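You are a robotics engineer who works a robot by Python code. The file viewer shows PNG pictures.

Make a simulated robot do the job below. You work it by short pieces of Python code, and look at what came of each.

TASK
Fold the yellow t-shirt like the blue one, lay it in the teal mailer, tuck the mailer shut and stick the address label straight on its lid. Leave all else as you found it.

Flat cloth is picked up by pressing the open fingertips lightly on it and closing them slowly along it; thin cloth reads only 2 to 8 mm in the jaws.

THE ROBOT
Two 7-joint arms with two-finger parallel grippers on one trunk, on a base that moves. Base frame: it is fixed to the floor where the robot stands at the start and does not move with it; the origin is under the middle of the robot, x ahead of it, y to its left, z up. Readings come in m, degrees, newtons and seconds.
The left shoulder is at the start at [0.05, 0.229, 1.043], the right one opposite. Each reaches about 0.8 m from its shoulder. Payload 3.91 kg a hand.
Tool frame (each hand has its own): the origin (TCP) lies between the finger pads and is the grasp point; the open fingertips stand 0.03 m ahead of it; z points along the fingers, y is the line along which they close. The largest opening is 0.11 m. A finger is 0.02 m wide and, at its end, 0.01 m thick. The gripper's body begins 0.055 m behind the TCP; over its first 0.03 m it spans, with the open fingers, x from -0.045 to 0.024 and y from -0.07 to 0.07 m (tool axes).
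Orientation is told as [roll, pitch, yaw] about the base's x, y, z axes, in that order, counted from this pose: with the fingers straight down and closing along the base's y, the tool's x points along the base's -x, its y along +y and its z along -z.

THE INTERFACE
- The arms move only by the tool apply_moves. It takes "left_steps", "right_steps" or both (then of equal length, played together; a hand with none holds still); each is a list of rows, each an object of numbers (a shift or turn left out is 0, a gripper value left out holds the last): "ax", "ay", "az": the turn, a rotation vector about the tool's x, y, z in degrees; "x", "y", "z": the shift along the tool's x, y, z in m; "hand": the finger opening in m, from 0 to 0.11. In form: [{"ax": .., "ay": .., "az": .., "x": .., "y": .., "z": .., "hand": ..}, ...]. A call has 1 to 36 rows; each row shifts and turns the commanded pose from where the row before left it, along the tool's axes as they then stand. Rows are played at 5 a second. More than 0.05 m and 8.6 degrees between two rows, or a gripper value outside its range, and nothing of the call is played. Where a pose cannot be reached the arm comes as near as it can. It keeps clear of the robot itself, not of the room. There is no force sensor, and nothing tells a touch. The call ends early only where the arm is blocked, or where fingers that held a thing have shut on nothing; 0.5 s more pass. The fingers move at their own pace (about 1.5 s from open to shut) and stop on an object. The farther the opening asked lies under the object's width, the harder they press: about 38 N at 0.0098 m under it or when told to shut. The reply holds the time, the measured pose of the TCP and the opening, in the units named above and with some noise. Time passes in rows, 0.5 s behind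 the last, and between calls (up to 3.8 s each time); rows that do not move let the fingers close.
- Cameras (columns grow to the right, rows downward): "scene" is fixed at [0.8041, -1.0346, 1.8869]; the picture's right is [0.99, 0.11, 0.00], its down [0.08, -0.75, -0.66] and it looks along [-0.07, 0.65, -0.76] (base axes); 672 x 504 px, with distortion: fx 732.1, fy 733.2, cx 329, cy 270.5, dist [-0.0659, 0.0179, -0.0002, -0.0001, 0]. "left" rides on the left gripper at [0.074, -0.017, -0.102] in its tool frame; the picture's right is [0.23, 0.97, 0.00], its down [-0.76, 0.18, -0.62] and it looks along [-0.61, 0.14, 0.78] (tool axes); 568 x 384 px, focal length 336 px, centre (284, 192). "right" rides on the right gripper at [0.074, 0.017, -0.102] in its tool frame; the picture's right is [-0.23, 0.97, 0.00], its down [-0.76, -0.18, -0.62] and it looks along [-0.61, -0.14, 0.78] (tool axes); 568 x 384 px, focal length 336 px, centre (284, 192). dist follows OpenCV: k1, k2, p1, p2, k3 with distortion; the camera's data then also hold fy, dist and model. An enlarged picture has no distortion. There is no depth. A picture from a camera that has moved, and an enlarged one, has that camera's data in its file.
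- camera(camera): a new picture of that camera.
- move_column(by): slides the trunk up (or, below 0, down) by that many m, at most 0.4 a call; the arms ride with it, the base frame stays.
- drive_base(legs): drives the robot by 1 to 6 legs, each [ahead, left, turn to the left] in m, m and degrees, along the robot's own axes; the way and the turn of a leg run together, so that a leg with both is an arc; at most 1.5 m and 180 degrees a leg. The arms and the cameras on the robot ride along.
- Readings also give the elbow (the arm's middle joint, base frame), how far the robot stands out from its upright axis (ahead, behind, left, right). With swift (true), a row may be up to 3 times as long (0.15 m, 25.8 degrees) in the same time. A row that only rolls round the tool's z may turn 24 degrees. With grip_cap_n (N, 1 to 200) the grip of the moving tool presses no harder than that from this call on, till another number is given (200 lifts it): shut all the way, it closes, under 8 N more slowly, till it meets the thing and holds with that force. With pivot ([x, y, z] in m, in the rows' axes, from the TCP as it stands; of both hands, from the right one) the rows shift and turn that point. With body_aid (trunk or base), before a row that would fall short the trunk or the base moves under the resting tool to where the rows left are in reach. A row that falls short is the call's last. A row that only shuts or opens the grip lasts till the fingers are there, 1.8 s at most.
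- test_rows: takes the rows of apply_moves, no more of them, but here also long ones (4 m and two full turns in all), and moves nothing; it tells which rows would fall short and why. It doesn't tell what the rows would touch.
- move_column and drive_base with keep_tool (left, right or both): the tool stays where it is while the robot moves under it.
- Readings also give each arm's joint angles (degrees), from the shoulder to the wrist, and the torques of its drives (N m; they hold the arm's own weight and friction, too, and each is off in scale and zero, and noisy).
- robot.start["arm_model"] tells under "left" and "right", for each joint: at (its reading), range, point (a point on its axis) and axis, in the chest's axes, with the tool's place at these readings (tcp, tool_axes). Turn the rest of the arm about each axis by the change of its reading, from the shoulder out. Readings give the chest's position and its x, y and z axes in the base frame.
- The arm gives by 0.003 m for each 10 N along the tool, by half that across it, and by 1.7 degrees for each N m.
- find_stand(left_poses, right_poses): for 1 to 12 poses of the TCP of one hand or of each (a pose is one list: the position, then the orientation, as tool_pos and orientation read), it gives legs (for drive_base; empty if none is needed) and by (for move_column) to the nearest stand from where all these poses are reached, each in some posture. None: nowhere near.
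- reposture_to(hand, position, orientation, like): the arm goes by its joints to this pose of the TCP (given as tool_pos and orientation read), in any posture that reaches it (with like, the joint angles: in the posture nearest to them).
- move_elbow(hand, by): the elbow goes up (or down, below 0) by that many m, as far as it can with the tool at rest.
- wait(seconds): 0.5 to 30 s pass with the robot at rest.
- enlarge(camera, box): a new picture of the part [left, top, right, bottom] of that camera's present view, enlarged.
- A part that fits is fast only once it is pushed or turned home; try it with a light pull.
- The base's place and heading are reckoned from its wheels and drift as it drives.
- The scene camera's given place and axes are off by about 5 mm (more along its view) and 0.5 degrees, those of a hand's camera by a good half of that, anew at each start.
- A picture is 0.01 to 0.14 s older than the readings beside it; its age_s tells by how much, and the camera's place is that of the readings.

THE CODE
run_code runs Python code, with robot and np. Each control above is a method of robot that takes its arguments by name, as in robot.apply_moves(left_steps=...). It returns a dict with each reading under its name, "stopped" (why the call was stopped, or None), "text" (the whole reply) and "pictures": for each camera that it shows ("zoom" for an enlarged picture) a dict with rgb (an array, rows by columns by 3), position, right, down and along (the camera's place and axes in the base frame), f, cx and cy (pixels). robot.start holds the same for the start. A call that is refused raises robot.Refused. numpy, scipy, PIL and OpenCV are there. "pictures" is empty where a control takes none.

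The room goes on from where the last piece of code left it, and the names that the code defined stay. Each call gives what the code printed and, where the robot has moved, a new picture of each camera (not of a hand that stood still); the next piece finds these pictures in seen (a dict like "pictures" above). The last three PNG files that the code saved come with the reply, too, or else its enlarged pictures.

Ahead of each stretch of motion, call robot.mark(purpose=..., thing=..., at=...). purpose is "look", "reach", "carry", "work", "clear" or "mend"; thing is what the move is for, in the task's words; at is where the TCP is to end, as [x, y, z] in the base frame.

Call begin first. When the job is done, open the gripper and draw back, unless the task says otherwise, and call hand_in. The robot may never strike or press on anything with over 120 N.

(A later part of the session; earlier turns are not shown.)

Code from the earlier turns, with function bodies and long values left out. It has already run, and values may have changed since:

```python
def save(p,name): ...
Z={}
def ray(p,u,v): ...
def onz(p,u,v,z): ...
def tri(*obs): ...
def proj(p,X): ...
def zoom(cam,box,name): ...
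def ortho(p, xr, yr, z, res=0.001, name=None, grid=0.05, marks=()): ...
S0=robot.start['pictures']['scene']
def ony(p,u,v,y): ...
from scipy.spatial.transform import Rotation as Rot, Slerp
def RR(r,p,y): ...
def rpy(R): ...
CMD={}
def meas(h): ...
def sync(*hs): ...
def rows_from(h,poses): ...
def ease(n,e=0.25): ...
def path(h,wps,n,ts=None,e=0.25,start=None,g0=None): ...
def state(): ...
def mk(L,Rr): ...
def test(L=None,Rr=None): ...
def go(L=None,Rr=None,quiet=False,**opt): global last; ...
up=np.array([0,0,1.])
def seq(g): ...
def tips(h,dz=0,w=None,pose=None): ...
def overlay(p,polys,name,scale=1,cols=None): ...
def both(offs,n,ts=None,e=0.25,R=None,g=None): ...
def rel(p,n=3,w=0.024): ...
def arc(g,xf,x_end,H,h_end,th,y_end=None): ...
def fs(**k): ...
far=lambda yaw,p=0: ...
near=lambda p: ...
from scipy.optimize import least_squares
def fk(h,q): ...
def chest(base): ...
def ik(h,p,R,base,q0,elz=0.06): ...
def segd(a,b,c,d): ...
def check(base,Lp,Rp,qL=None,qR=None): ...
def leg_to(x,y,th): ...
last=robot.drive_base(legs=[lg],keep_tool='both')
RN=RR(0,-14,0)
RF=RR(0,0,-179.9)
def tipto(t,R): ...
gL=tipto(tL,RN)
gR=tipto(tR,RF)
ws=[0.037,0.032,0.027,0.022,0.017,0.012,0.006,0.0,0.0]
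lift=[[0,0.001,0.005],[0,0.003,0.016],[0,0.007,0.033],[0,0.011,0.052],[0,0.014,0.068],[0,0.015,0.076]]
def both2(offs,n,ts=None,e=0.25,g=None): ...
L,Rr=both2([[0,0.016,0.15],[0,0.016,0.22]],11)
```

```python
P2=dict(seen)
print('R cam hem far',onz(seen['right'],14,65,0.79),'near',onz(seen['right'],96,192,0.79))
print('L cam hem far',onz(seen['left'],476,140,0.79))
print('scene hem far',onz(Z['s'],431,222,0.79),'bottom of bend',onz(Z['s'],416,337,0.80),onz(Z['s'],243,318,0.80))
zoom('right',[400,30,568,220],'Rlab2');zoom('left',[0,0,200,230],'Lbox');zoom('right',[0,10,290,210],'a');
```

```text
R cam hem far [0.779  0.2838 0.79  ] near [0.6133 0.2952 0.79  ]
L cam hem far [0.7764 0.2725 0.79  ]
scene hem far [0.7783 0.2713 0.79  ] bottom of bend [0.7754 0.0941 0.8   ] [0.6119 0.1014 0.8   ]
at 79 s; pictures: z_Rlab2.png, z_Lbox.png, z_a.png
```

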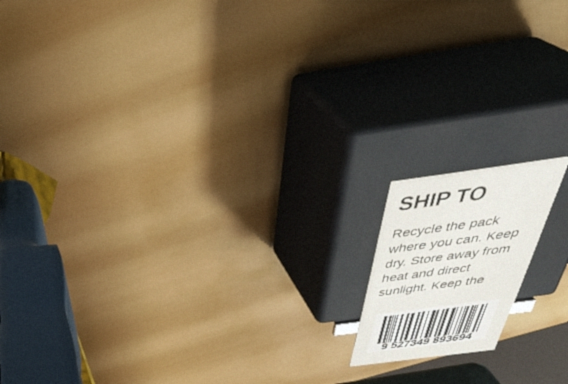

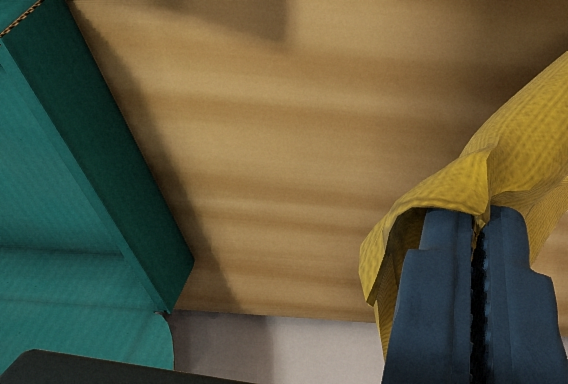

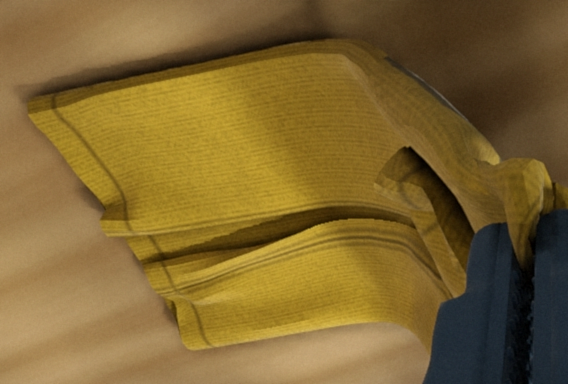

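```python
L,Rr=both2([[0,0.04,0.172],[0,0.11,0.14],[0,0.18,0.09],[0,0.225,0.05],[0,0.243,0.026]],22,e=0.2)
test(L,Rr)
go(L,Rr);
z=zoom('scene',[260,100,420,260],'s');ortho(z,(0.55,0.85),(0.0,0.36),0.805,0.0005,'o1.png');
```

```text
left_steps 22 max step 0.0174 0.0
right_steps 22 max step 0.0174 0.0
every row is in reach
left [0.6336 0.2311 0.8395] [0.2, -14.3, -0.1] w 0.0027 err mm [-0.1 -0.9 -0.3] deg 0.4
   q [112.7, 28.3, -118.0, 120.2, 84.3, -63.8, 83.2] tq [12.44, 0.1, 5.19, 0.79, -0.07, -0.04, 0.12] elb [0.5039, 0.494, 1.1418]
right [0.7537 0.2356 0.8405] [0.1, 0.2, -179.8] w 0.0034 err mm [-0.3 -0.4  0.3] deg 0.2
   q [101.1, -7.8, -113.8, 55.2, -66.1, 76.4, 65.6] tq [13.8, 0.32, 4.73, -1.71, -0.12, -0.31, -0.1] elb [0.6161, -0.025, 1.0931]
t 83.9 base [0.2454, 0.0913, 8.4] chest [0.2454, 0.0931, 1.0422] stopped None
at 84 s; pictures: scene, right, left, z_s.png, o1.png
```

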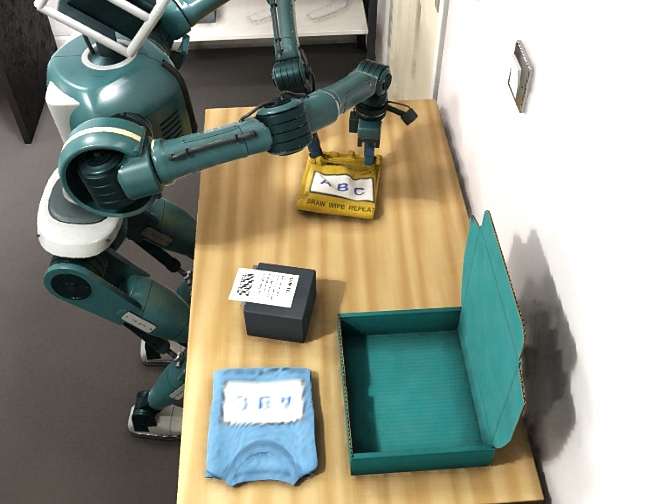

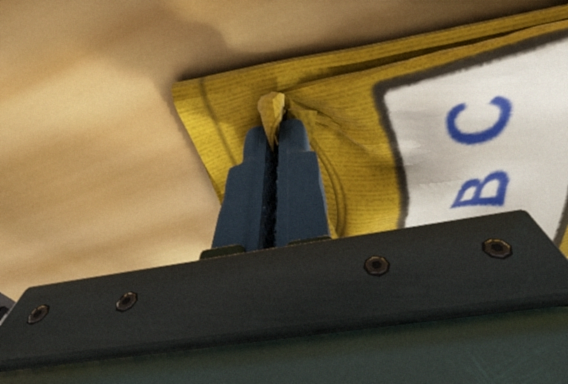

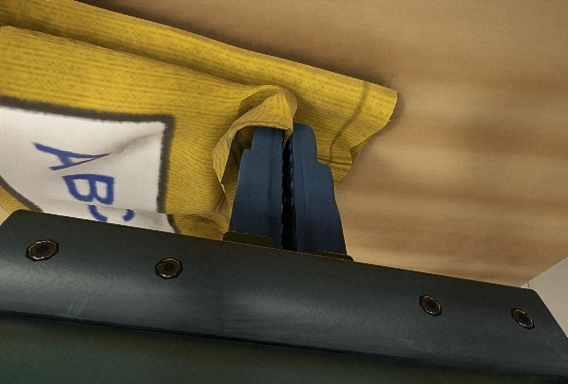

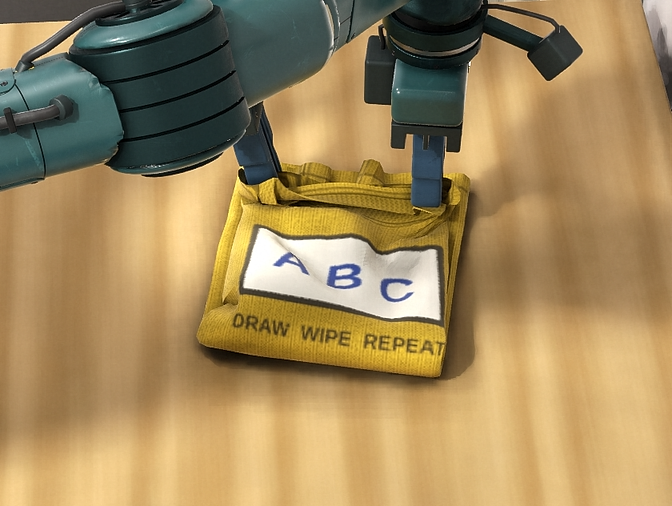

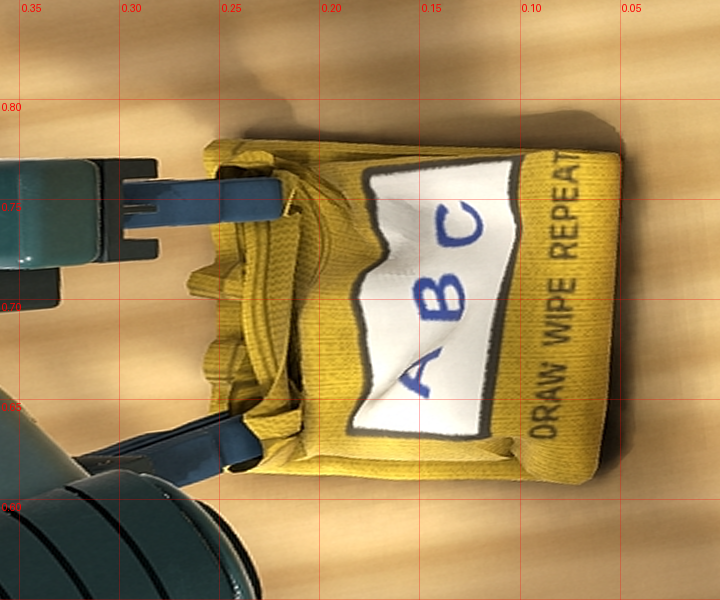

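```python
pL,pR=CMD['left'][0].copy(),CMD['right'][0].copy()
seq=[([0,0.004,-0.001],0),([0,0.008,-0.002],0.0),([0,0.012,-0.002],0.013),([0,0.018,-0.002],0.022),([0,0.025,-0.002],0.022),([0,0.033,-0.002],0.022),([0,0.041,-0.002],0.022),([0,0.049,-0.001],0.022),([0,0.055,0.003],0.022),([-0.003,0.057,0.014],0.022),([-0.008,0.055,0.03],0.022),([-0.012,0.052,0.042],0.022)]
L=[(pL+np.array(o),RN,w) for o,w in seq];Rr=[(pR+np.array(o),RF,w) for o,w in seq]
test(L,Rr)
robot.mark(purpose='clear',thing='yellow t-shirt',at=list(Rr[-1][0]))
go(L,Rr);
z=zoom('scene',[260,100,420,260],'s');ortho(z,(0.55,0.85),(0.0,0.36),0.805,0.0005,'o1.png');
```

```text
left_steps 12 max step 0.0169 0.0
right_steps 12 max step 0.0169 0.0
every row is in reach
left [0.622  0.2835 0.8817] [0.2, -14.0, -0.2] w 0.0224 err mm [ 0.3 -0.5 -0.1] deg 0.2
   q [119.6, 40.1, -117.9, 125.0, 90.3, -67.0, 73.8] tq [12.19, -1.23, 5.21, 0.22, -0.07, 0.03, 0.03] elb [0.4539, 0.5419, 1.1569]
right [0.7418 0.2875 0.8825] [0.1, 0.0, -179.9] w 0.0218 err mm [-0.2 -0.5  0.3] deg 0.1
   q [102.2, -18.5, -110.7, 40.2, -63.7, 83.8, 63.2] tq [13.29, 0.49, 4.04, -1.94, -0.04, -0.04, -0.18] elb [0.591, 0.0292, 1.0971]
t 86.9 base [0.2454, 0.0913, 8.4] chest [0.2456, 0.0932, 1.0423] stopped None
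at 87 s; pictures: scene, right, left, z_s.png, o1.png
```

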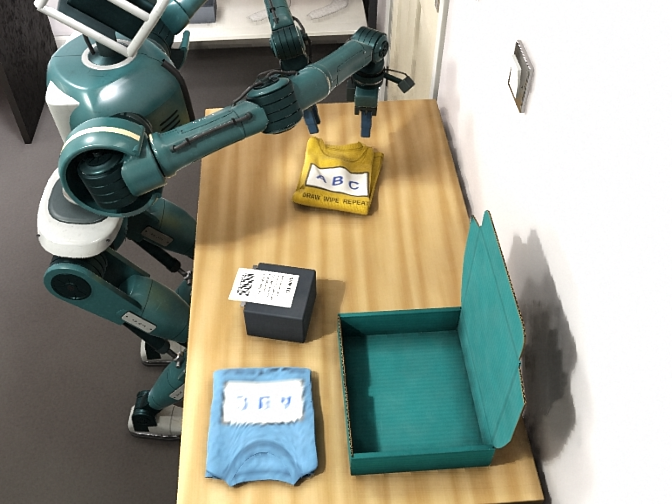

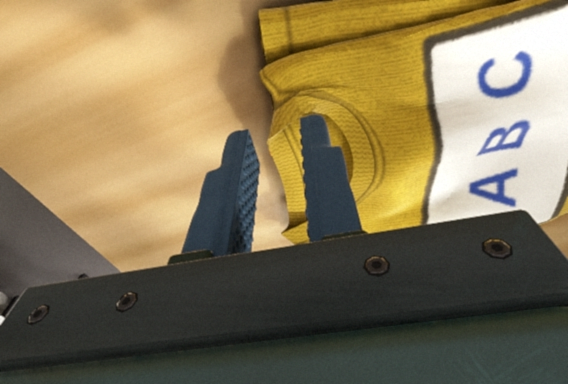

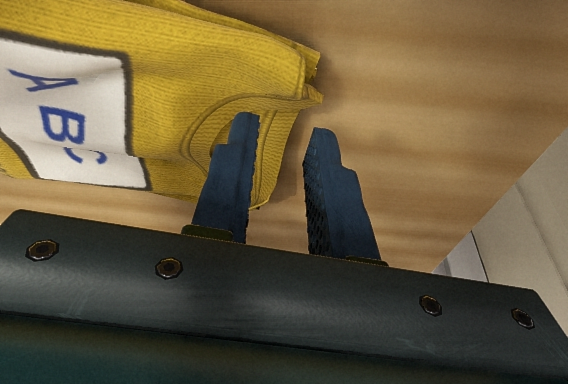

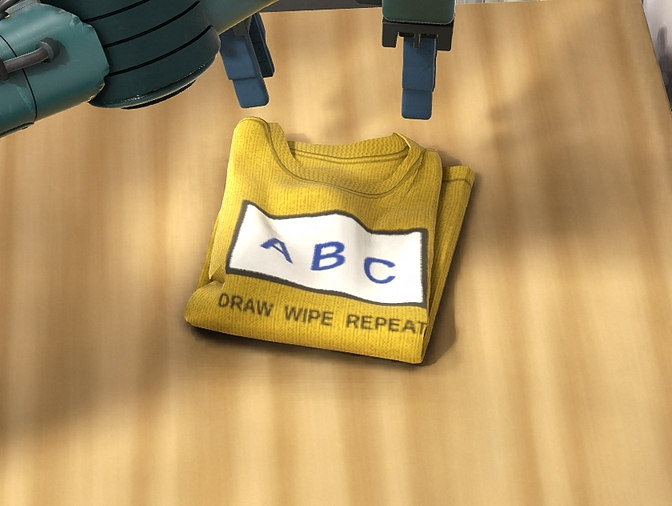

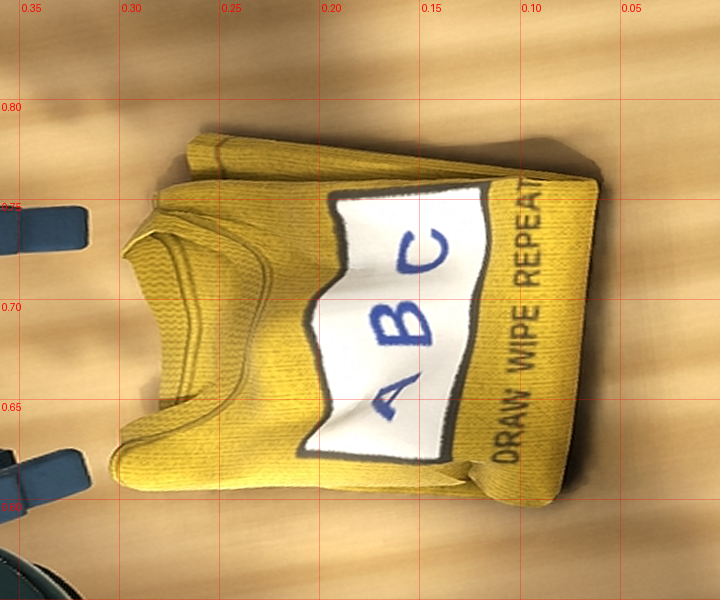

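```python
P3=dict(seen)
zoom('left',[0,0,350,236],'a');zoom('right',[230,0,568,250],'b2');zoom('scene',[285,128,395,222],'s');
print('print corner near-collar',tri((P3['left'],128,55),(P3['right'],424,222)) )
```

```text
print corner near-collar (array([0.631 , 0.2076, 0.8117]), [0.0045, 0.0045])
at 87 s; pictures: z_a.png, z_b2.png, z_s.png
```

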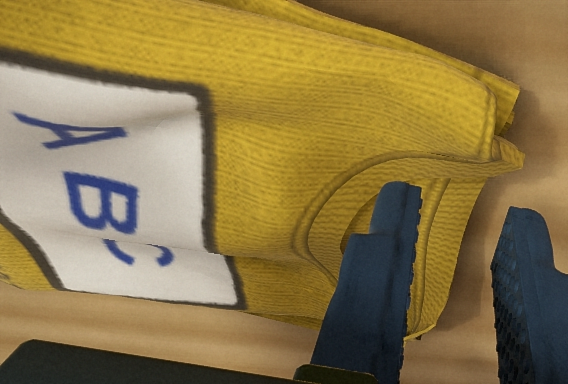

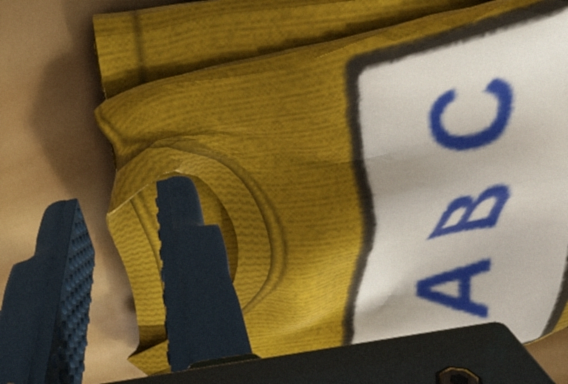

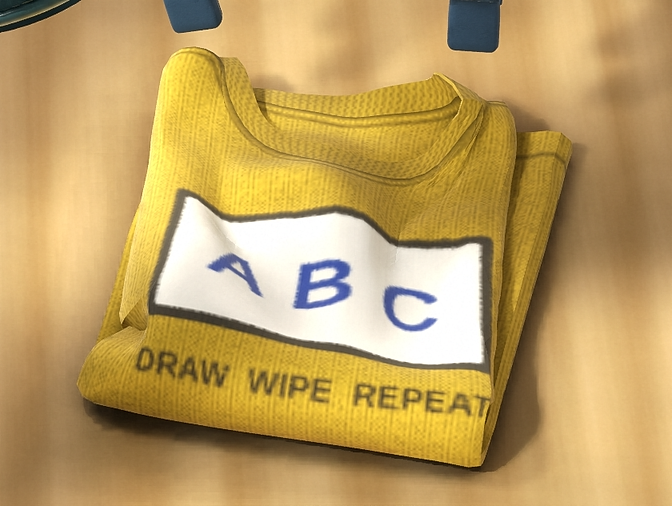

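```python
print('bottom near edge, left cam',[onz(P3['left'],*q,0.791) for q in[(321,53),(250,25),(190,2)]])
print('top near edge, left cam',[onz(P3['left'],*q,0.806) for q in[(298,52),(230,28),(150,5)]])
print('scene near edge',[onz(Z['s'],*q,z) for q,z in[((78,385),0.797),((110,290),0.79),((134,215),0.79),((150,130),0.806)]])
print('scene far edge',[onz(Z['s'],*q,z) for q,z in[((572,140),0.79),((483,465),0.79),((515,125),0.803)]])
def tool(zdir,ydir):
    z=np.array(zdir,float);z/=np.linalg.norm(z);y=np.array(ydir,float);y-=z*(y@z);y/=np.linalg.norm(y);return np.stack([np.cross(y,z),y,z],1)
def RT(yaw,fwd=0,side=0):
    # closing along the heading 'yaw' (camera to the left); fingers lean forward by fwd and to the left by side
    return Rot.from_euler('z',yaw,degrees=True).as_matrix()@Rot.from_euler('x',side,degrees=True).as_matrix()@Rot.from_euler('y',-fwd,degrees=True).as_matrix()@RR(0,0,-90)
RLb=RT(-5,7,-6);RRb=RT(-5,7,6)
print(RLb[:,2],RRb[:,2],RLb[:,1])
tL=np.array([0.627,0.25,0.788]);tR=np.array([0.617,0.112,0.788])
gL=tipto(tL,RLb);gR=tipto(tR,RRb)
L=path('left',[(gL+[0,0.03,0.065],RT(-5+25,9,-5),0.05),(gL+0.045*up,RLb,0.05)],18,ts=[0.7,1])
Rr=path('right',[(gR+[0.07,0.03,0.075],RR(0,0,-135),0.05),(gR+0.045*up,RRb,0.05)],18,ts=[0.55,1])
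test(L+[(gL,RLb,None),(gL+[0.05,0,0.25],RLb,None)],Rr+[(gR,RRb,None),(gR+[0.05,0,0.25],RRb,None)])
```

```text
bottom near edge, left cam [array([0.6188, 0.2982, 0.791 ]), array([0.6132, 0.2586, 0.791 ]), array([0.6092, 0.2283, 0.791 ])]
top near edge, left cam [array([0.613 , 0.2842, 0.806 ]), array([0.6092, 0.2502, 0.806 ]), array([0.6076, 0.2138, 0.806 ])]
scene near edge [array([0.5959, 0.0979, 0.797 ]), array([0.5994, 0.1629, 0.79  ]), array([0.6029, 0.2104, 0.79  ]), array([0.6052, 0.2469, 0.806 ])]
scene far edge [array([0.7833, 0.2796, 0.79  ]), array([0.7607, 0.0778, 0.79  ]), array([0.7588, 0.2711, 0.803 ])]
[ 0.1124 -0.114  -0.9871] [ 0.1304  0.0927 -0.9871] [ 0.9899 -0.0738  0.1212]
left_steps 20 max step 0.255 6.73
right_steps 20 max step 0.255 6.12
every row is in reach
at 87 s; pictures: scene
```

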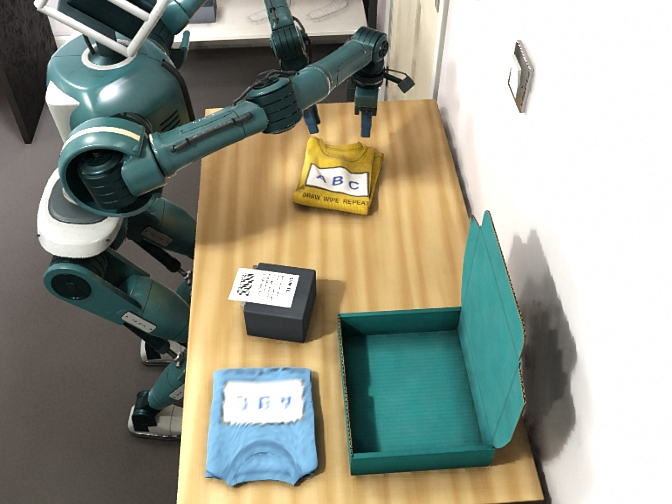

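```python
from scipy.spatial import cKDTree
def boxpts(x,y,z,st=0.008):
    g=[np.linspace(a,b,max(2,int(np.ceil((b-a)/st))+1)) for a,b in(x,y,z)]
    P=np.stack(np.meshgrid(*g,indexing='ij'),-1).reshape(-1,3)
    m=np.zeros(len(P),bool)
    for i,(a,b) in enumerate((x,y,z)): m|=np.isclose(P[:,i],a)|np.isclose(P[:,i],b)
    return P[m]
def handpts(h,w,parts=False):
    s=-1 if h=='left' else 1
    body=np.r_[boxpts((-0.024,0.024),(-0.07,0.07),(-0.112,-0.055)),boxpts((-0.045,-0.024),(-0.025,0.025),(-0.105,-0.06))]
    th=np.linspace(0,2*np.pi,28)
    wr=np.array([[0.042*np.cos(t),0.042*np.sin(t),z] for t in th for z in np.arange(-0.23,-0.11,0.01)])
    cam=np.r_[boxpts((0.068,0.106),(s*0.017-0.017,s*0.017+0.017),(-0.135,-0.095)),boxpts((0.04,0.07),(s*0.012-0.006,s*0.012+0.006),(-0.135,-0.12))]
    fs_=[]
    for k in(-1,1):
        a=sorted([k*w/2,k*(w/2+0.01)]);b=sorted([k*w/2,k*(w/2+0.016)])
        fs_+=[boxpts((-0.01,0.01),a,(0.008,0.03),0.004),boxpts((-0.011,0.011),b,(-0.055,0.008),0.005)]
    if parts:return dict(body=body,wrist=wr,cam=cam,fing=np.concatenate(fs_))
    return np.concatenate([body,wr,cam]+fs_)
def cloud(h,pose,w=None):
    w=(pose[2] if len(pose)>2 and pose[2] is not None else last[h+'_gripper_width']) if w is None else w
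    return handpts(h,w)@pose[1].T+pose[0]
def handgap(L,Rr): return [round(float(cKDTree(cloud('left',a)).query(cloud('right',b))[0].min()),3) for a,b in zip(L,Rr)]
tL=np.array([0.628,0.254,0.788]);tR=np.array([0.620,0.116,0.788])
gL=tipto(tL,RLb);gR=tipto(tR,RRb)
L=path('left',[(gL+[-0.005,0.025,0.06],RT(-5+25,9,-5),0.048),(gL+0.04*up,RLb,0.048)],18,ts=[0.7,1])
Rr=path('right',[(gR+[0.085,0.035,0.07],RR(0,0,-140),0.048),(gR+0.04*up,RRb,0.048)],18,ts=[0.55,1])
gp=handgap(L,Rr);print(gp)
if min(gp)>0.012:
    robot.mark(purpose='reach',thing='yellow t-shirt',at=list(gL))
    go(L,Rr)
    for h in('left','right'):
        overlay(robot.camera(camera=h)['pictures'][h],tips(h)+tips(h,-0.04),f'ov_{h}.png',2,['red','red','blue','blue'])
```

```text
[0.045, 0.043, 0.042, 0.043, 0.036, 0.034, 0.036, 0.04, 0.047, 0.049, 0.048, 0.052, 0.059, 0.053, 0.03, 0.018, 0.015, 0.015]
left [0.6248 0.2565 0.8569] [7.1, -5.7, -95.1] w 0.0483 err mm [ 0.2 -0.9 -0.7] deg 0.3
   q [111.3, 38.2, -113.9, 119.0, 95.9, -65.0, -25.6] tq [12.33, -0.47, 5.36, 0.65, -0.11, 0.29, 0.09] elb [0.4751, 0.536, 1.1282]
right [0.616  0.1131 0.8575] [7.1, 6.0, -94.8] w 0.049 err mm [-0.1 -0.1 -0.1] deg 0.2
   q [111.7, 22.4, -111.3, 118.9, -86.7, 65.8, 17.3] tq [10.55, -0.67, 5.86, -0.83, -0.18, -0.21, -0.16] elb [0.614, -0.1869, 1.145]
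t 90.9 base [0.2454, 0.0913, 8.4] chest [0.2455, 0.0931, 1.0426] stopped None
at 91 s; pictures: scene, right, left, ov_left.png, ov_right.png
```

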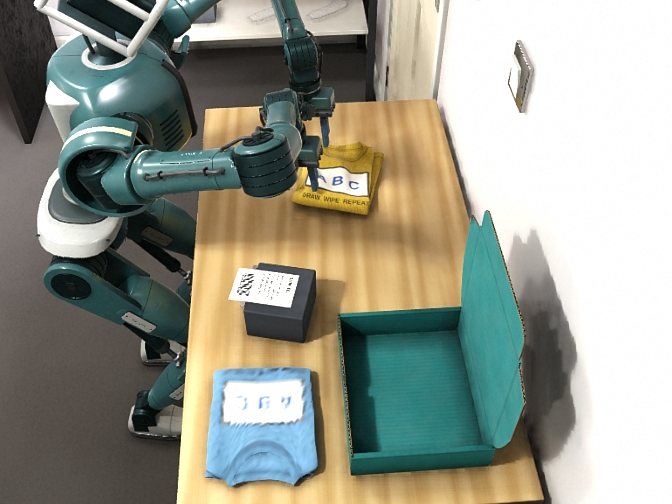

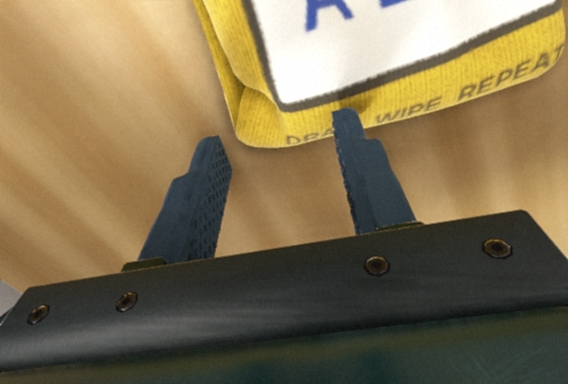

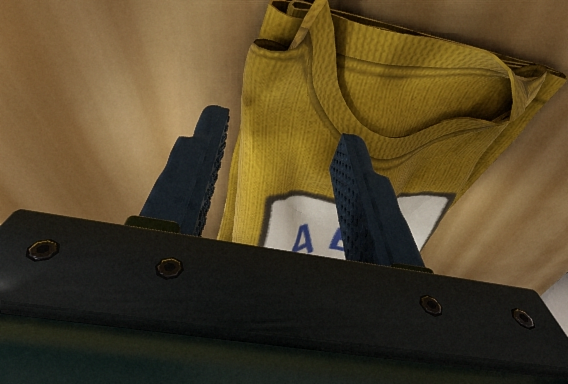

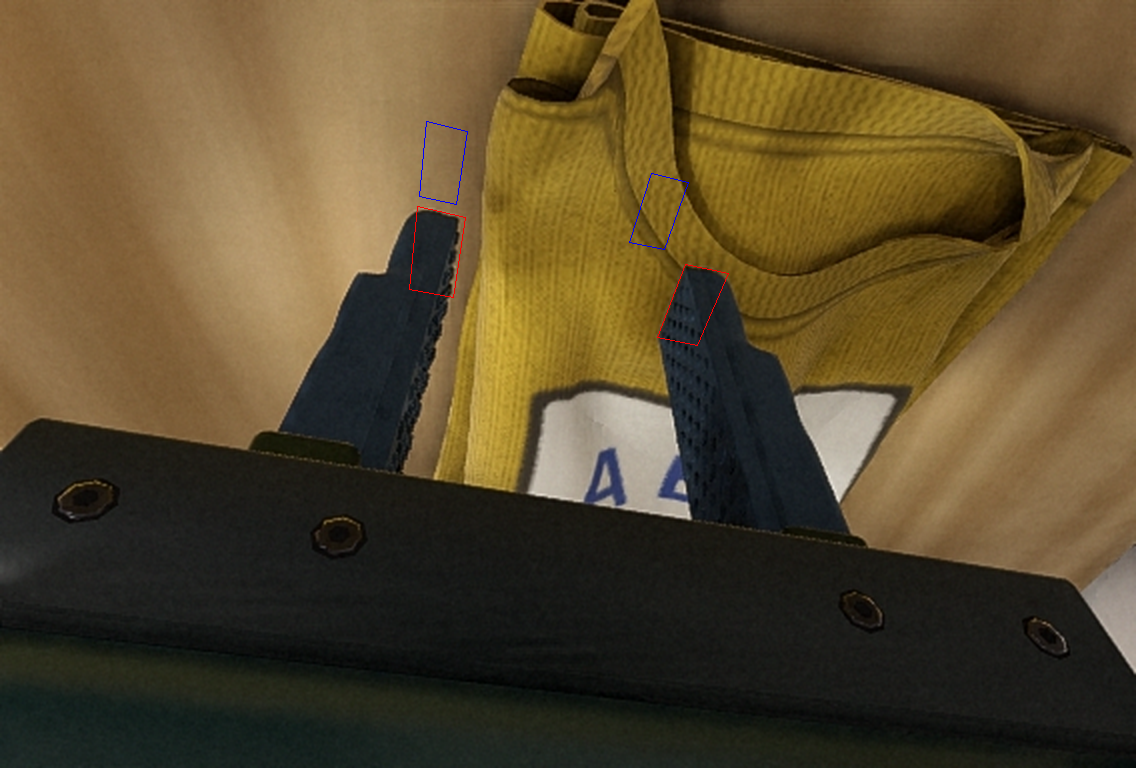

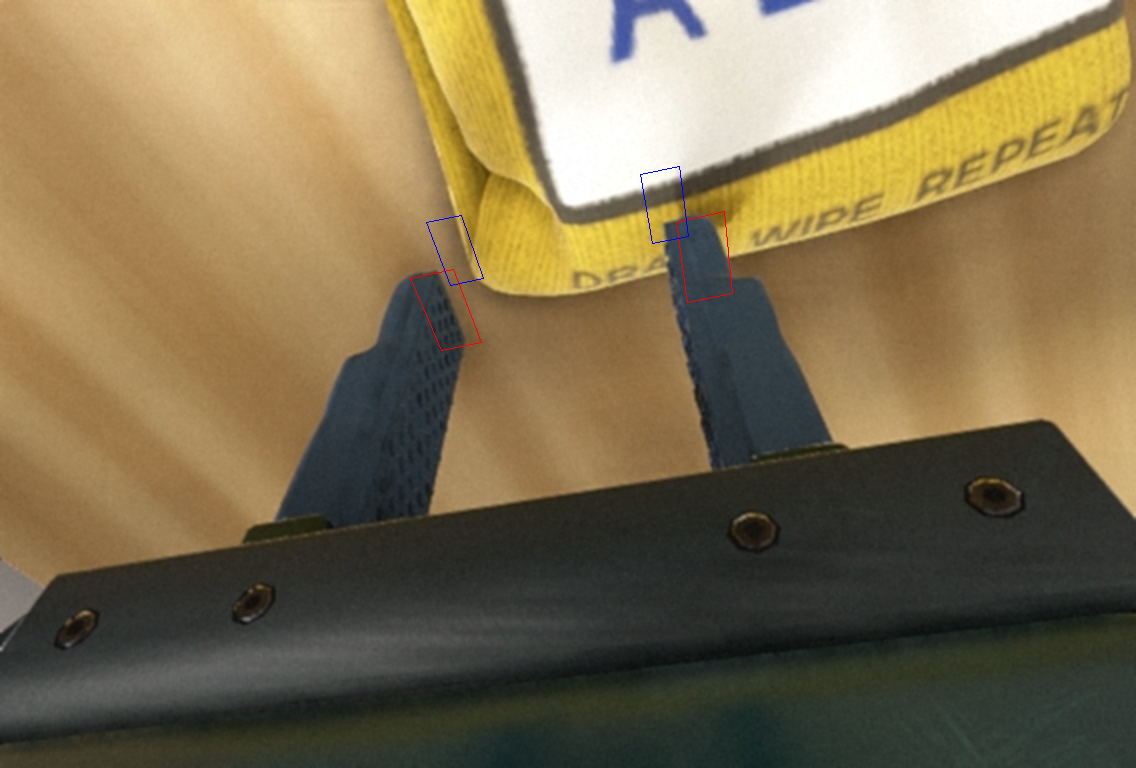

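```python
tL=np.array([0.631,0.258,0.7865]);tR=np.array([0.620,0.119,0.7865])
gL=tipto(tL,RLb);gR=tipto(tR,RRb)
L=path('left',[(gL+0.02*up,RLb,None),(gL,RLb,None)],8,ts=[0.5,1]);Rr=path('right',[(gR+0.02*up,RRb,None),(gR,RRb,None)],8,ts=[0.5,1])
print(handgap(L,Rr))
go(L,Rr);
```

```text
[0.015, 0.015, 0.016, 0.016, 0.016, 0.016, 0.016, 0.016]
left [0.6275 0.2603 0.8172] [7.4, -5.7, -95.0] w 0.0483 err mm [-0.1 -1.1  1.1] deg 0.5
   q [107.4, 37.4, -117.6, 118.1, 90.2, -60.6, -24.4] tq [11.09, -0.83, 4.16, 1.37, -0.02, 0.2, 0.17] elb [0.4831, 0.5339, 1.1109]
right [0.6157 0.1163 0.8176] [7.3, 6.1, -94.9] w 0.049 err mm [-0.4  0.1  1.5] deg 0.3
   q [107.2, 20.4, -114.7, 118.0, -93.3, 62.9, 20.4] tq [9.3, -1.32, 4.7, 0.03, -0.13, -0.4, -0.08] elb [0.623, -0.1761, 1.1231]
t 92.8 base [0.2454, 0.0913, 8.4] chest [0.2451, 0.093, 1.0427] stopped None
at 93 s; pictures: scene, right, left
```

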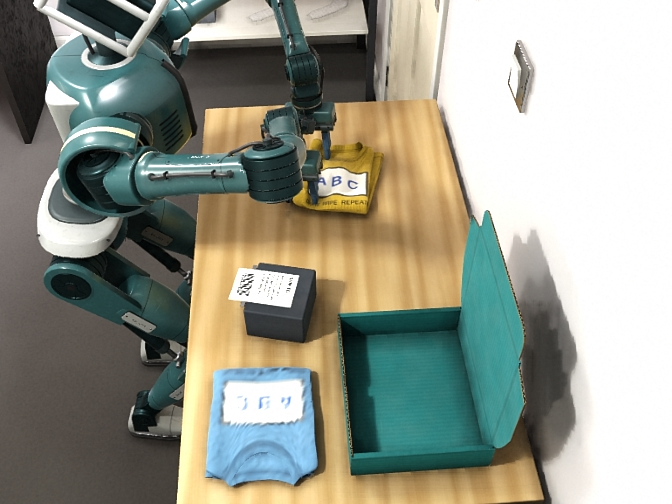

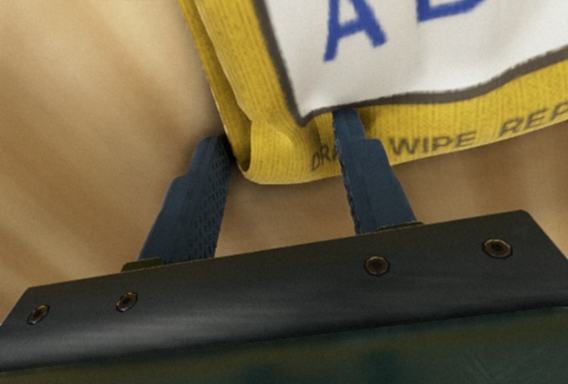

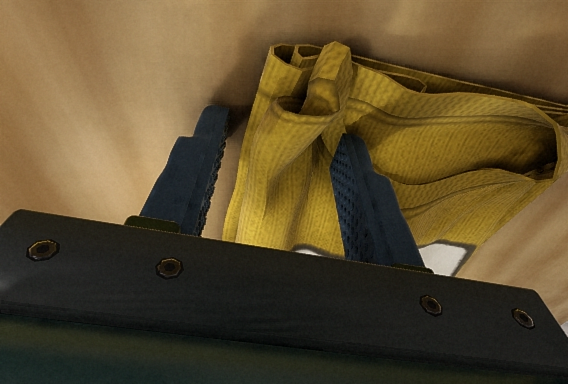

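```python
ws=[0.043,0.038,0.033,0.028,0.023,0.018,0.013,0.007,0.0,0.0]
lift=[[0.001,0,0.005],[0.003,0,0.015],[0.006,0,0.028],[0.009,0,0.040],[0.011,0,0.046]]
L=[(gL+[0.0002*i,0,-0.0008+0.00012*i],RLb,w) for i,w in enumerate(ws)]+[(gL+o+[0.002,0,0],RLb,0) for o in np.array(lift)]
Rr=[(gR+[0.0002*i,0,-0.0004+0.00012*i],RRb,w) for i,w in enumerate(ws)]+[(gR+o+[0.002,0,0],RRb,0) for o in np.array(lift)]
robot.mark(purpose='carry',thing='yellow t-shirt',at=[0.80,-0.33,0.83])
go(L,Rr);
zoom('left',[170,10,440,200],'a');zoom('right',[150,10,440,210],'b2');zoom('scene',[270,110,400,230],'s');
```

```text
left [0.6408 0.2607 0.8624] [6.8, -5.9, -95.2] w 0.0065 err mm [ 0.2 -0.7  0.3] deg 0.3
   q [111.7, 37.6, -113.9, 115.2, 98.5, -65.3, -29.7] tq [12.46, -0.4, 5.39, 0.64, -0.09, 0.04, 0.07] elb [0.476, 0.5342, 1.13]
right [0.6281 0.1155 0.862 ] [7.0, 6.1, -94.8] w 0.0071 err mm [-1.  -0.7 -0.1] deg 0.2
   q [111.8, 22.4, -111.0, 116.4, -85.3, 66.1, 14.5] tq [10.92, 0.1, 5.92, -1.04, -0.16, -0.09, -0.14] elb [0.6139, -0.1871, 1.1452]
t 98.7 base [0.2454, 0.0913, 8.4] chest [0.2455, 0.0931, 1.0424] stopped None
at 99 s; pictures: scene, right, left, z_a.png, z_b2.png, z_s.png
```

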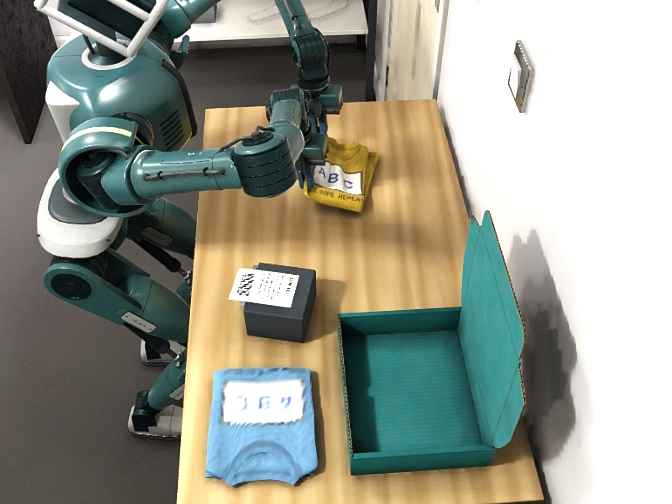

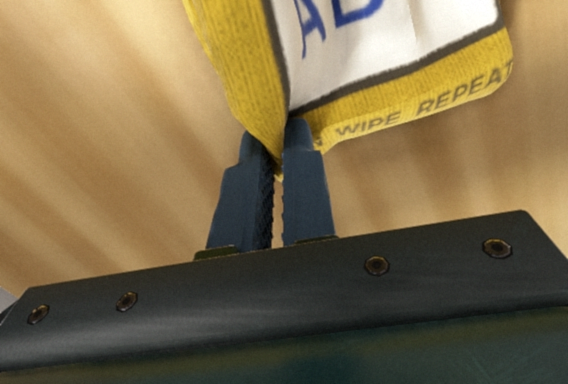

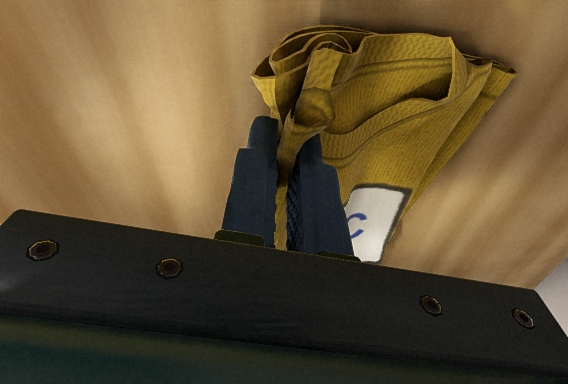

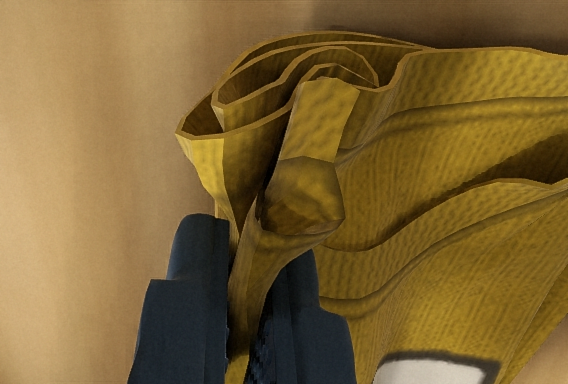

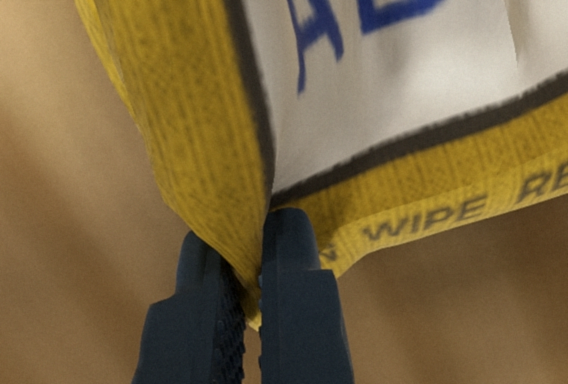

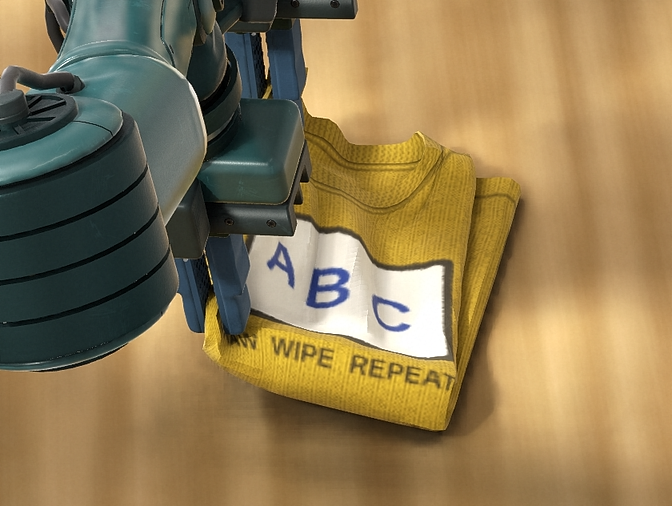

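```python
def pair(M,yaw,f,d=0.0697,w=None):
    v=np.array([-np.sin(np.radians(yaw)),np.cos(np.radians(yaw)),0]);M=np.array(M,float)
    A=RT(yaw,f,-6);B=RT(yaw,f,6)
    return (tipto(M+d*v,A),A,w),(tipto(M-d*v,B),B,w)
def pairpath(wl,n,ts=None,e=0.25):
    ps=[pair(*w) for w in wl]
    return path('left',[p[0] for p in ps],n,ts,e),path('right',[p[1] for p in ps],n,ts,e)
L,Rr=pairpath([([0.675,0.186,0.90],-4.5,10),([0.705,0.165,0.97],0,15),([0.72,0.093,1.03],8.4,20)],18,ts=[0.3,0.6,1])
print(min(handgap(L,Rr)));test(L,Rr)
go(L,Rr);
zoom('scene',[280,90,440,250],'s');
```

```text
0.015
left_steps 18 max step 0.0183 1.73
right_steps 18 max step 0.0191 1.58
every row is in reach
left [0.6999 0.1622 1.0577] [20.3, -5.8, -81.6] w 0.0065 err mm [ 0.7 -1.2 -0.3] deg 0.4
   q [129.5, 17.2, -102.5, 94.0, 109.4, -77.4, -14.5] tq [12.87, 2.06, 4.66, -2.22, -0.43, 0.24, 0.07] elb [0.4852, 0.433, 1.2299]
right [0.7199 0.0193 1.0579] [20.0, 5.8, -81.7] w 0.0071 err mm [-0.6 -0.3 -0.1] deg 0.2
   q [127.0, 41.1, -99.5, 105.6, -74.9, 83.3, -25.1] tq [10.57, -1.99, 6.0, -2.25, -0.44, -0.39, -0.13] elb [0.551, -0.285, 1.187]
t 103.0 base [0.2454, 0.0913, 8.4] chest [0.2455, 0.0932, 1.0417] stopped None
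at 103 s; pictures: scene, right, left, z_s.png
```

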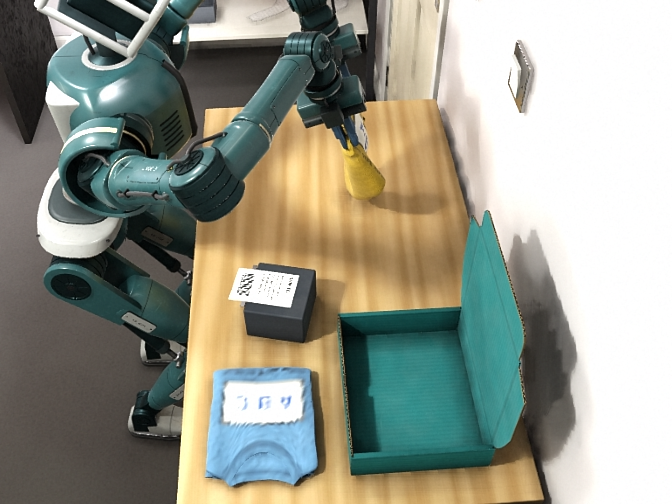

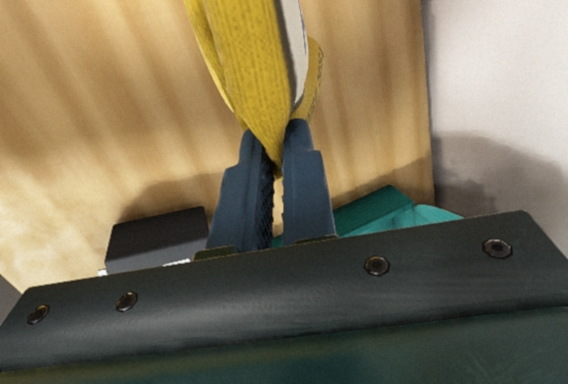

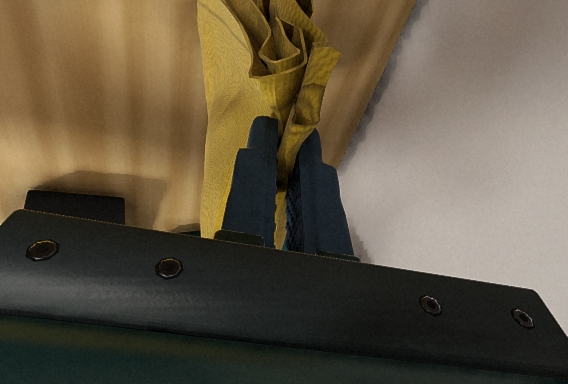

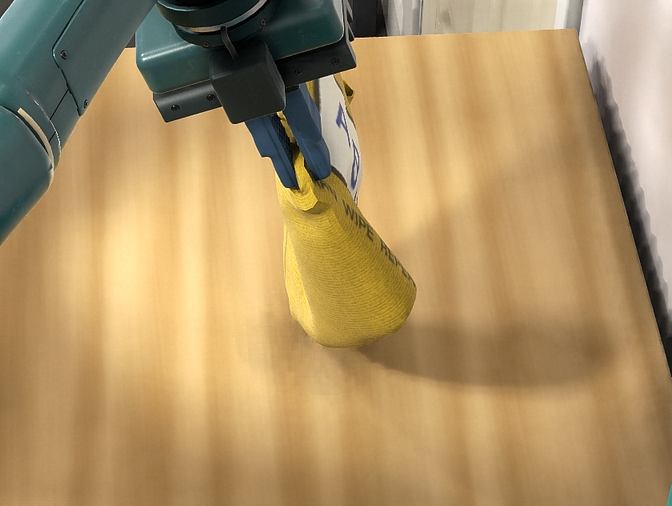

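```python
print('bundle bottom',[ony(Z['s'],340,347,y) for y in(0.0,0.02,0.04)])
p2=dict(Z['rb']);p2['position']=Z['rb']['position']-np.array([0.149,0.131,0])
print('right knee outer disc',tri((Z['rb2'],266,329),(p2,372,418)))
print('table edge near',[onz(S0,*q,0.78) for q in[(205,109),(177,500)]])
```

```text
bundle bottom [array([0.7507, 0.    , 0.9057]), array([0.7497, 0.02  , 0.8867]), array([0.7486, 0.04  , 0.8677])]
right knee outer disc (array([ 0.1558, -0.1964,  0.4035]), [0.0029, 0.0029])
table edge near [array([0.3295, 0.4146, 0.78  ]), array([ 0.5107, -0.5849,  0.78  ])]
at 103 s; pictures: none, as the robot has not moved
```

```python
lg=leg_to(0.318,-0.34,10.3);print(lg)
robot.mark(purpose='carry',thing='yellow t-shirt',at=[0.80,-0.33,0.83])
last=robot.drive_base(legs=[lg]);sync();state()
zoom('scene',[300,190,560,490],'s');
```

```text
[0.0015643964681421728, -0.43738488006244197, 1.9000000000000004]
left [ 0.7694 -0.2583  1.0575] [20.3, -5.8, -79.3] w 0.0065 err mm [0. 0. 0.] deg 0.0
   q [129.5, 17.3, -102.5, 94.1, 109.4, -77.4, -14.5] tq [12.99, 2.21, 4.95, -1.96, -0.35, 0.18, 0.13] elb [0.5449, 0.0029, 1.23]
right [ 0.7953 -0.4006  1.0579] [20.2, 5.9, -79.4] w 0.0068 err mm [0. 0. 0.] deg 0.0
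   q [127.0, 41.1, -99.5, 105.7, -75.0, 83.2, -25.0] tq [10.34, -2.61, 6.19, -2.25, -0.41, -0.29, -0.15] elb [0.6392, -0.7121, 1.1869]
t 108.2 base [0.3198, -0.3463, 10.7] chest [0.3186, -0.346, 1.0417] stopped None
at 109 s; pictures: scene, right, left, z_s.png
```

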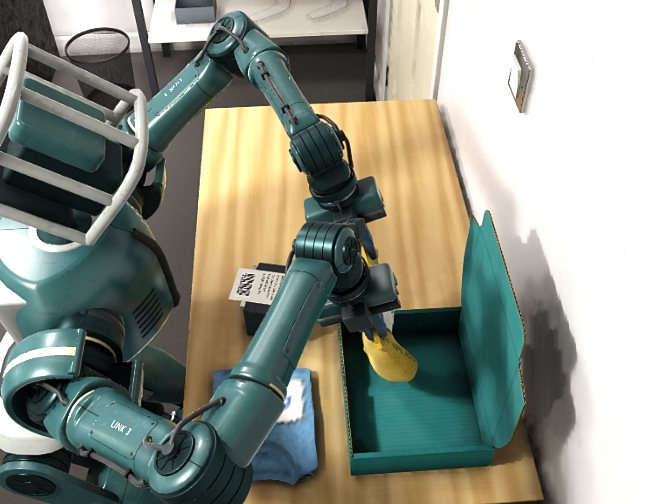

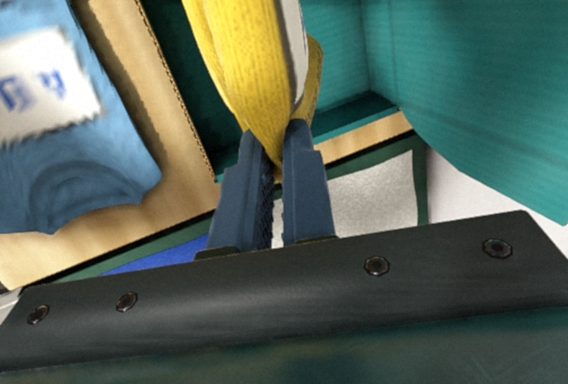

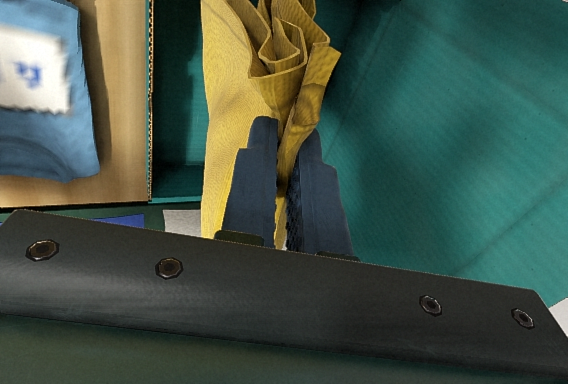

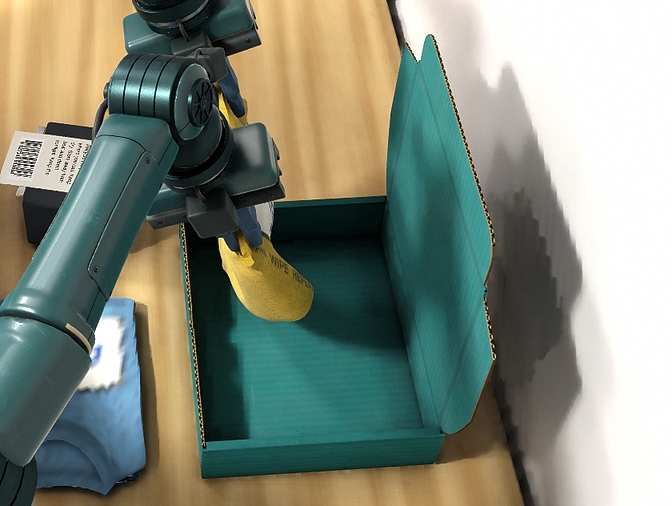

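```python
P4=dict(seen)
ZT=0.7815
def Bm(par):
    x0,y0,th=par[:3];c,s=np.cos(th),np.sin(th)
    return lambda u,v,z:np.array([x0+c*u-s*v,y0+s*u+c*v,ZT+z])
def res(par):
    B=Bm(par);D,W,H,t,phi,Ll,m,ww,wa,wd,fl,fa,fm=par[3:]
    lu=np.array([np.sin(phi),np.cos(phi)])
    def lid(s,v,n=0): return B(D-0.002+s*lu[0]-n*lu[1],v,H+s*lu[1]+n*lu[0])
    O=[(Z['c2'],(219,423),B(0,0,0)),(Z['c2'],(220,278),B(0,0,H)),(Z['lid2'],(298,452),B(D,0,0)),(Z['lid2'],(318,389),B(D,0,H)),
       (Z['c1'],(106,156),B(0,W,H)),(Z['lid'],(184,414),B(D,W,H)),(Z['c2'],(240,240),B(0.005,t,H)),(Z['c1'],(129,186),B(0.005,W-t,H)),
       (Z['lid4'],(385,337),lid(Ll,m)),(Z['lid5'],(345,272),lid(Ll,W-m)),
       (Z['lid5'],(245,129),lid(Ll-wd,W-m+ww*np.cos(wa),ww*np.sin(wa))),(Z['lid2'],(424,230),lid(Ll-wd,m-ww*np.cos(wa),ww*np.sin(wa))),
       (Z['lid4'],(432,68),lid(Ll+fl*np.cos(fa),fm,fl*np.sin(fa))),(Z['lid5'],(450,80),lid(Ll+fl*np.cos(fa),W-fm,fl*np.sin(fa)))]
    return np.concatenate([(proj(p,X)[0]-uv)/p['f']*1500 for p,uv,X in O])
s=least_squares(res,[0.78,-0.511,0.18,0.227,0.284,0.06,0.01,0.15,0.22,0.012,0.05,0,0.005,0.05,0,0.03])
print(dict(zip('x0 y0 th D W H t phi Ll m ww wa wd fl fa fm'.split(),np.round(s.x,4))),np.degrees(s.x[[2,7,11,14]]));print(np.round(s.fun,1))
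BP=s.x.copy();Bs=Bm(BP)
zoom('right',[170,60,450,250],'Rb');zoom('left',[100,110,260,218],'Lb');
```

```text
{'x0': np.float64(0.7799), 'y0': np.float64(-0.5117), 'th': np.float64(0.181), 'D': np.float64(0.2273), 'W': np.float64(0.2842), 'H': np.float64(0.0594), 't': np.float64(0.0081), 'phi': np.float64(-0.0038), 'Ll': np.float64(0.2209), 'm': np.float64(0.0127), 'ww': np.float64(0.049), 'wa': np.float64(-0.0035), 'wd': np.float64(0.0234), 'fl': np.float64(0.0449), 'fa': np.float64(-0.0367), 'fm': np.float64(0.0251)} [10.3731 -0.2167 -0.2017 -2.1021]
[-1.3 -0.3  0.2  0.6 -1.4 -0.3  0.1  0.6 -0.4  0.   1.5 -0.   0.9 -0.3
  0.4 -0.3 -0.3  0.1  0.3 -0.1 -0.2  0.   0.1 -0.   1.6 -0.5 -1.9  0.6]
at 109 s; pictures: z_Rb.png, z_Lb.png
```

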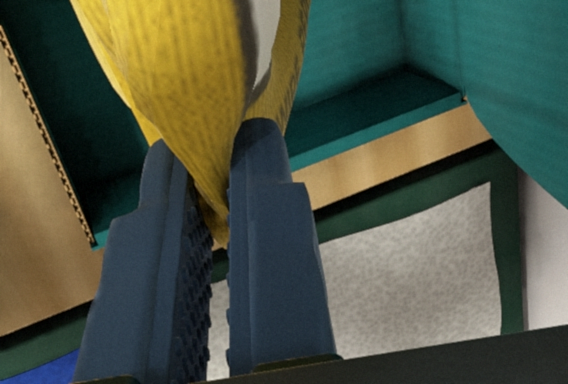

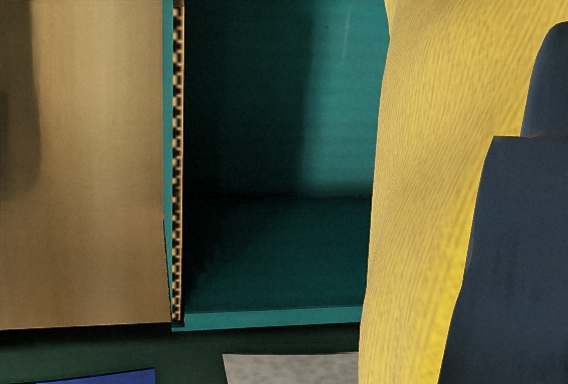

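```python
def fix(p,h):
    p=dict(p);k={'right':(0.0027,-0.0005),'left':(0.0006,-0.0006)}[h]
    p['position']=p['position']+k[0]*p['right']+k[1]*p['down'];return p
D,W,H=BP[3:6]
def uvz(X,par=None):
    x0,y0,th=(BP if par is None else par)[:3];c,s=np.cos(th),np.sin(th);d=np.array(X)[...,:2]-[x0,y0]
    return np.stack([d@[c,s],d@[-s,c],np.array(X)[...,2]-ZT],-1)
pr=fix(Z['Rb'],'right');pl=fix(Z['Lb'],'left')
print('R: FR top outer',uvz(onz(pr,94,251,ZT+H)),'BR top outer',uvz(onz(pr,468,102,ZT+H)),'BR floor',uvz(onz(pr,407,65,ZT+0.003)))
print('L: FR top outer',uvz(onz(pl,172,331,ZT+H)),'front wall',uvz(onz(pl,173,5,ZT+H)))
z=Z['s'];overlay(z,tips('left')+tips('right'),'ov_s.png',2)
print('tips',uvz(meas('left')[0]+0.03*meas('left')[1][:,2]),uvz(meas('right')[0]+0.03*meas('right')[1][:,2]))
def onv(p,u,v,vv):
    o,d=ray(p,u,v);a=uvz(o);b=uvz(o+d)-a;return a+b*(vv-a[1])/b[1]
def onu(p,u,v,uu):
    o,d=ray(p,u,v);a=uvz(o);b=uvz(o+d)-a;return a+b*(uu-a[0])/b[0]
def onh(p,u,v,hh): return uvz(onz(p,u,v,ZT+hh))
print('bundle bottom',[onv(z,285,321,v) for v in(0.07,0.09)],[onv(z,314,295,v) for v in(0.07,0.09)])
```

```text
R: FR top outer [0.0047 0.009  0.0594] BR top outer [0.2303 0.0093 0.0594] BR floor [0.2263 0.0212 0.003 ]
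L: FR top outer [-0.0005  0.0035  0.0594] front wall [0.0005 0.1352 0.0594]
tips [0.0457 0.2484 0.248 ] [0.0455 0.1094 0.2484]
bundle bottom [array([0.0788, 0.07  , 0.1607]), array([0.0839, 0.09  , 0.1286])] [array([0.1015, 0.07  , 0.2006]), array([0.1074, 0.09  , 0.1699])]
at 109 s; pictures: ov_s.png
```

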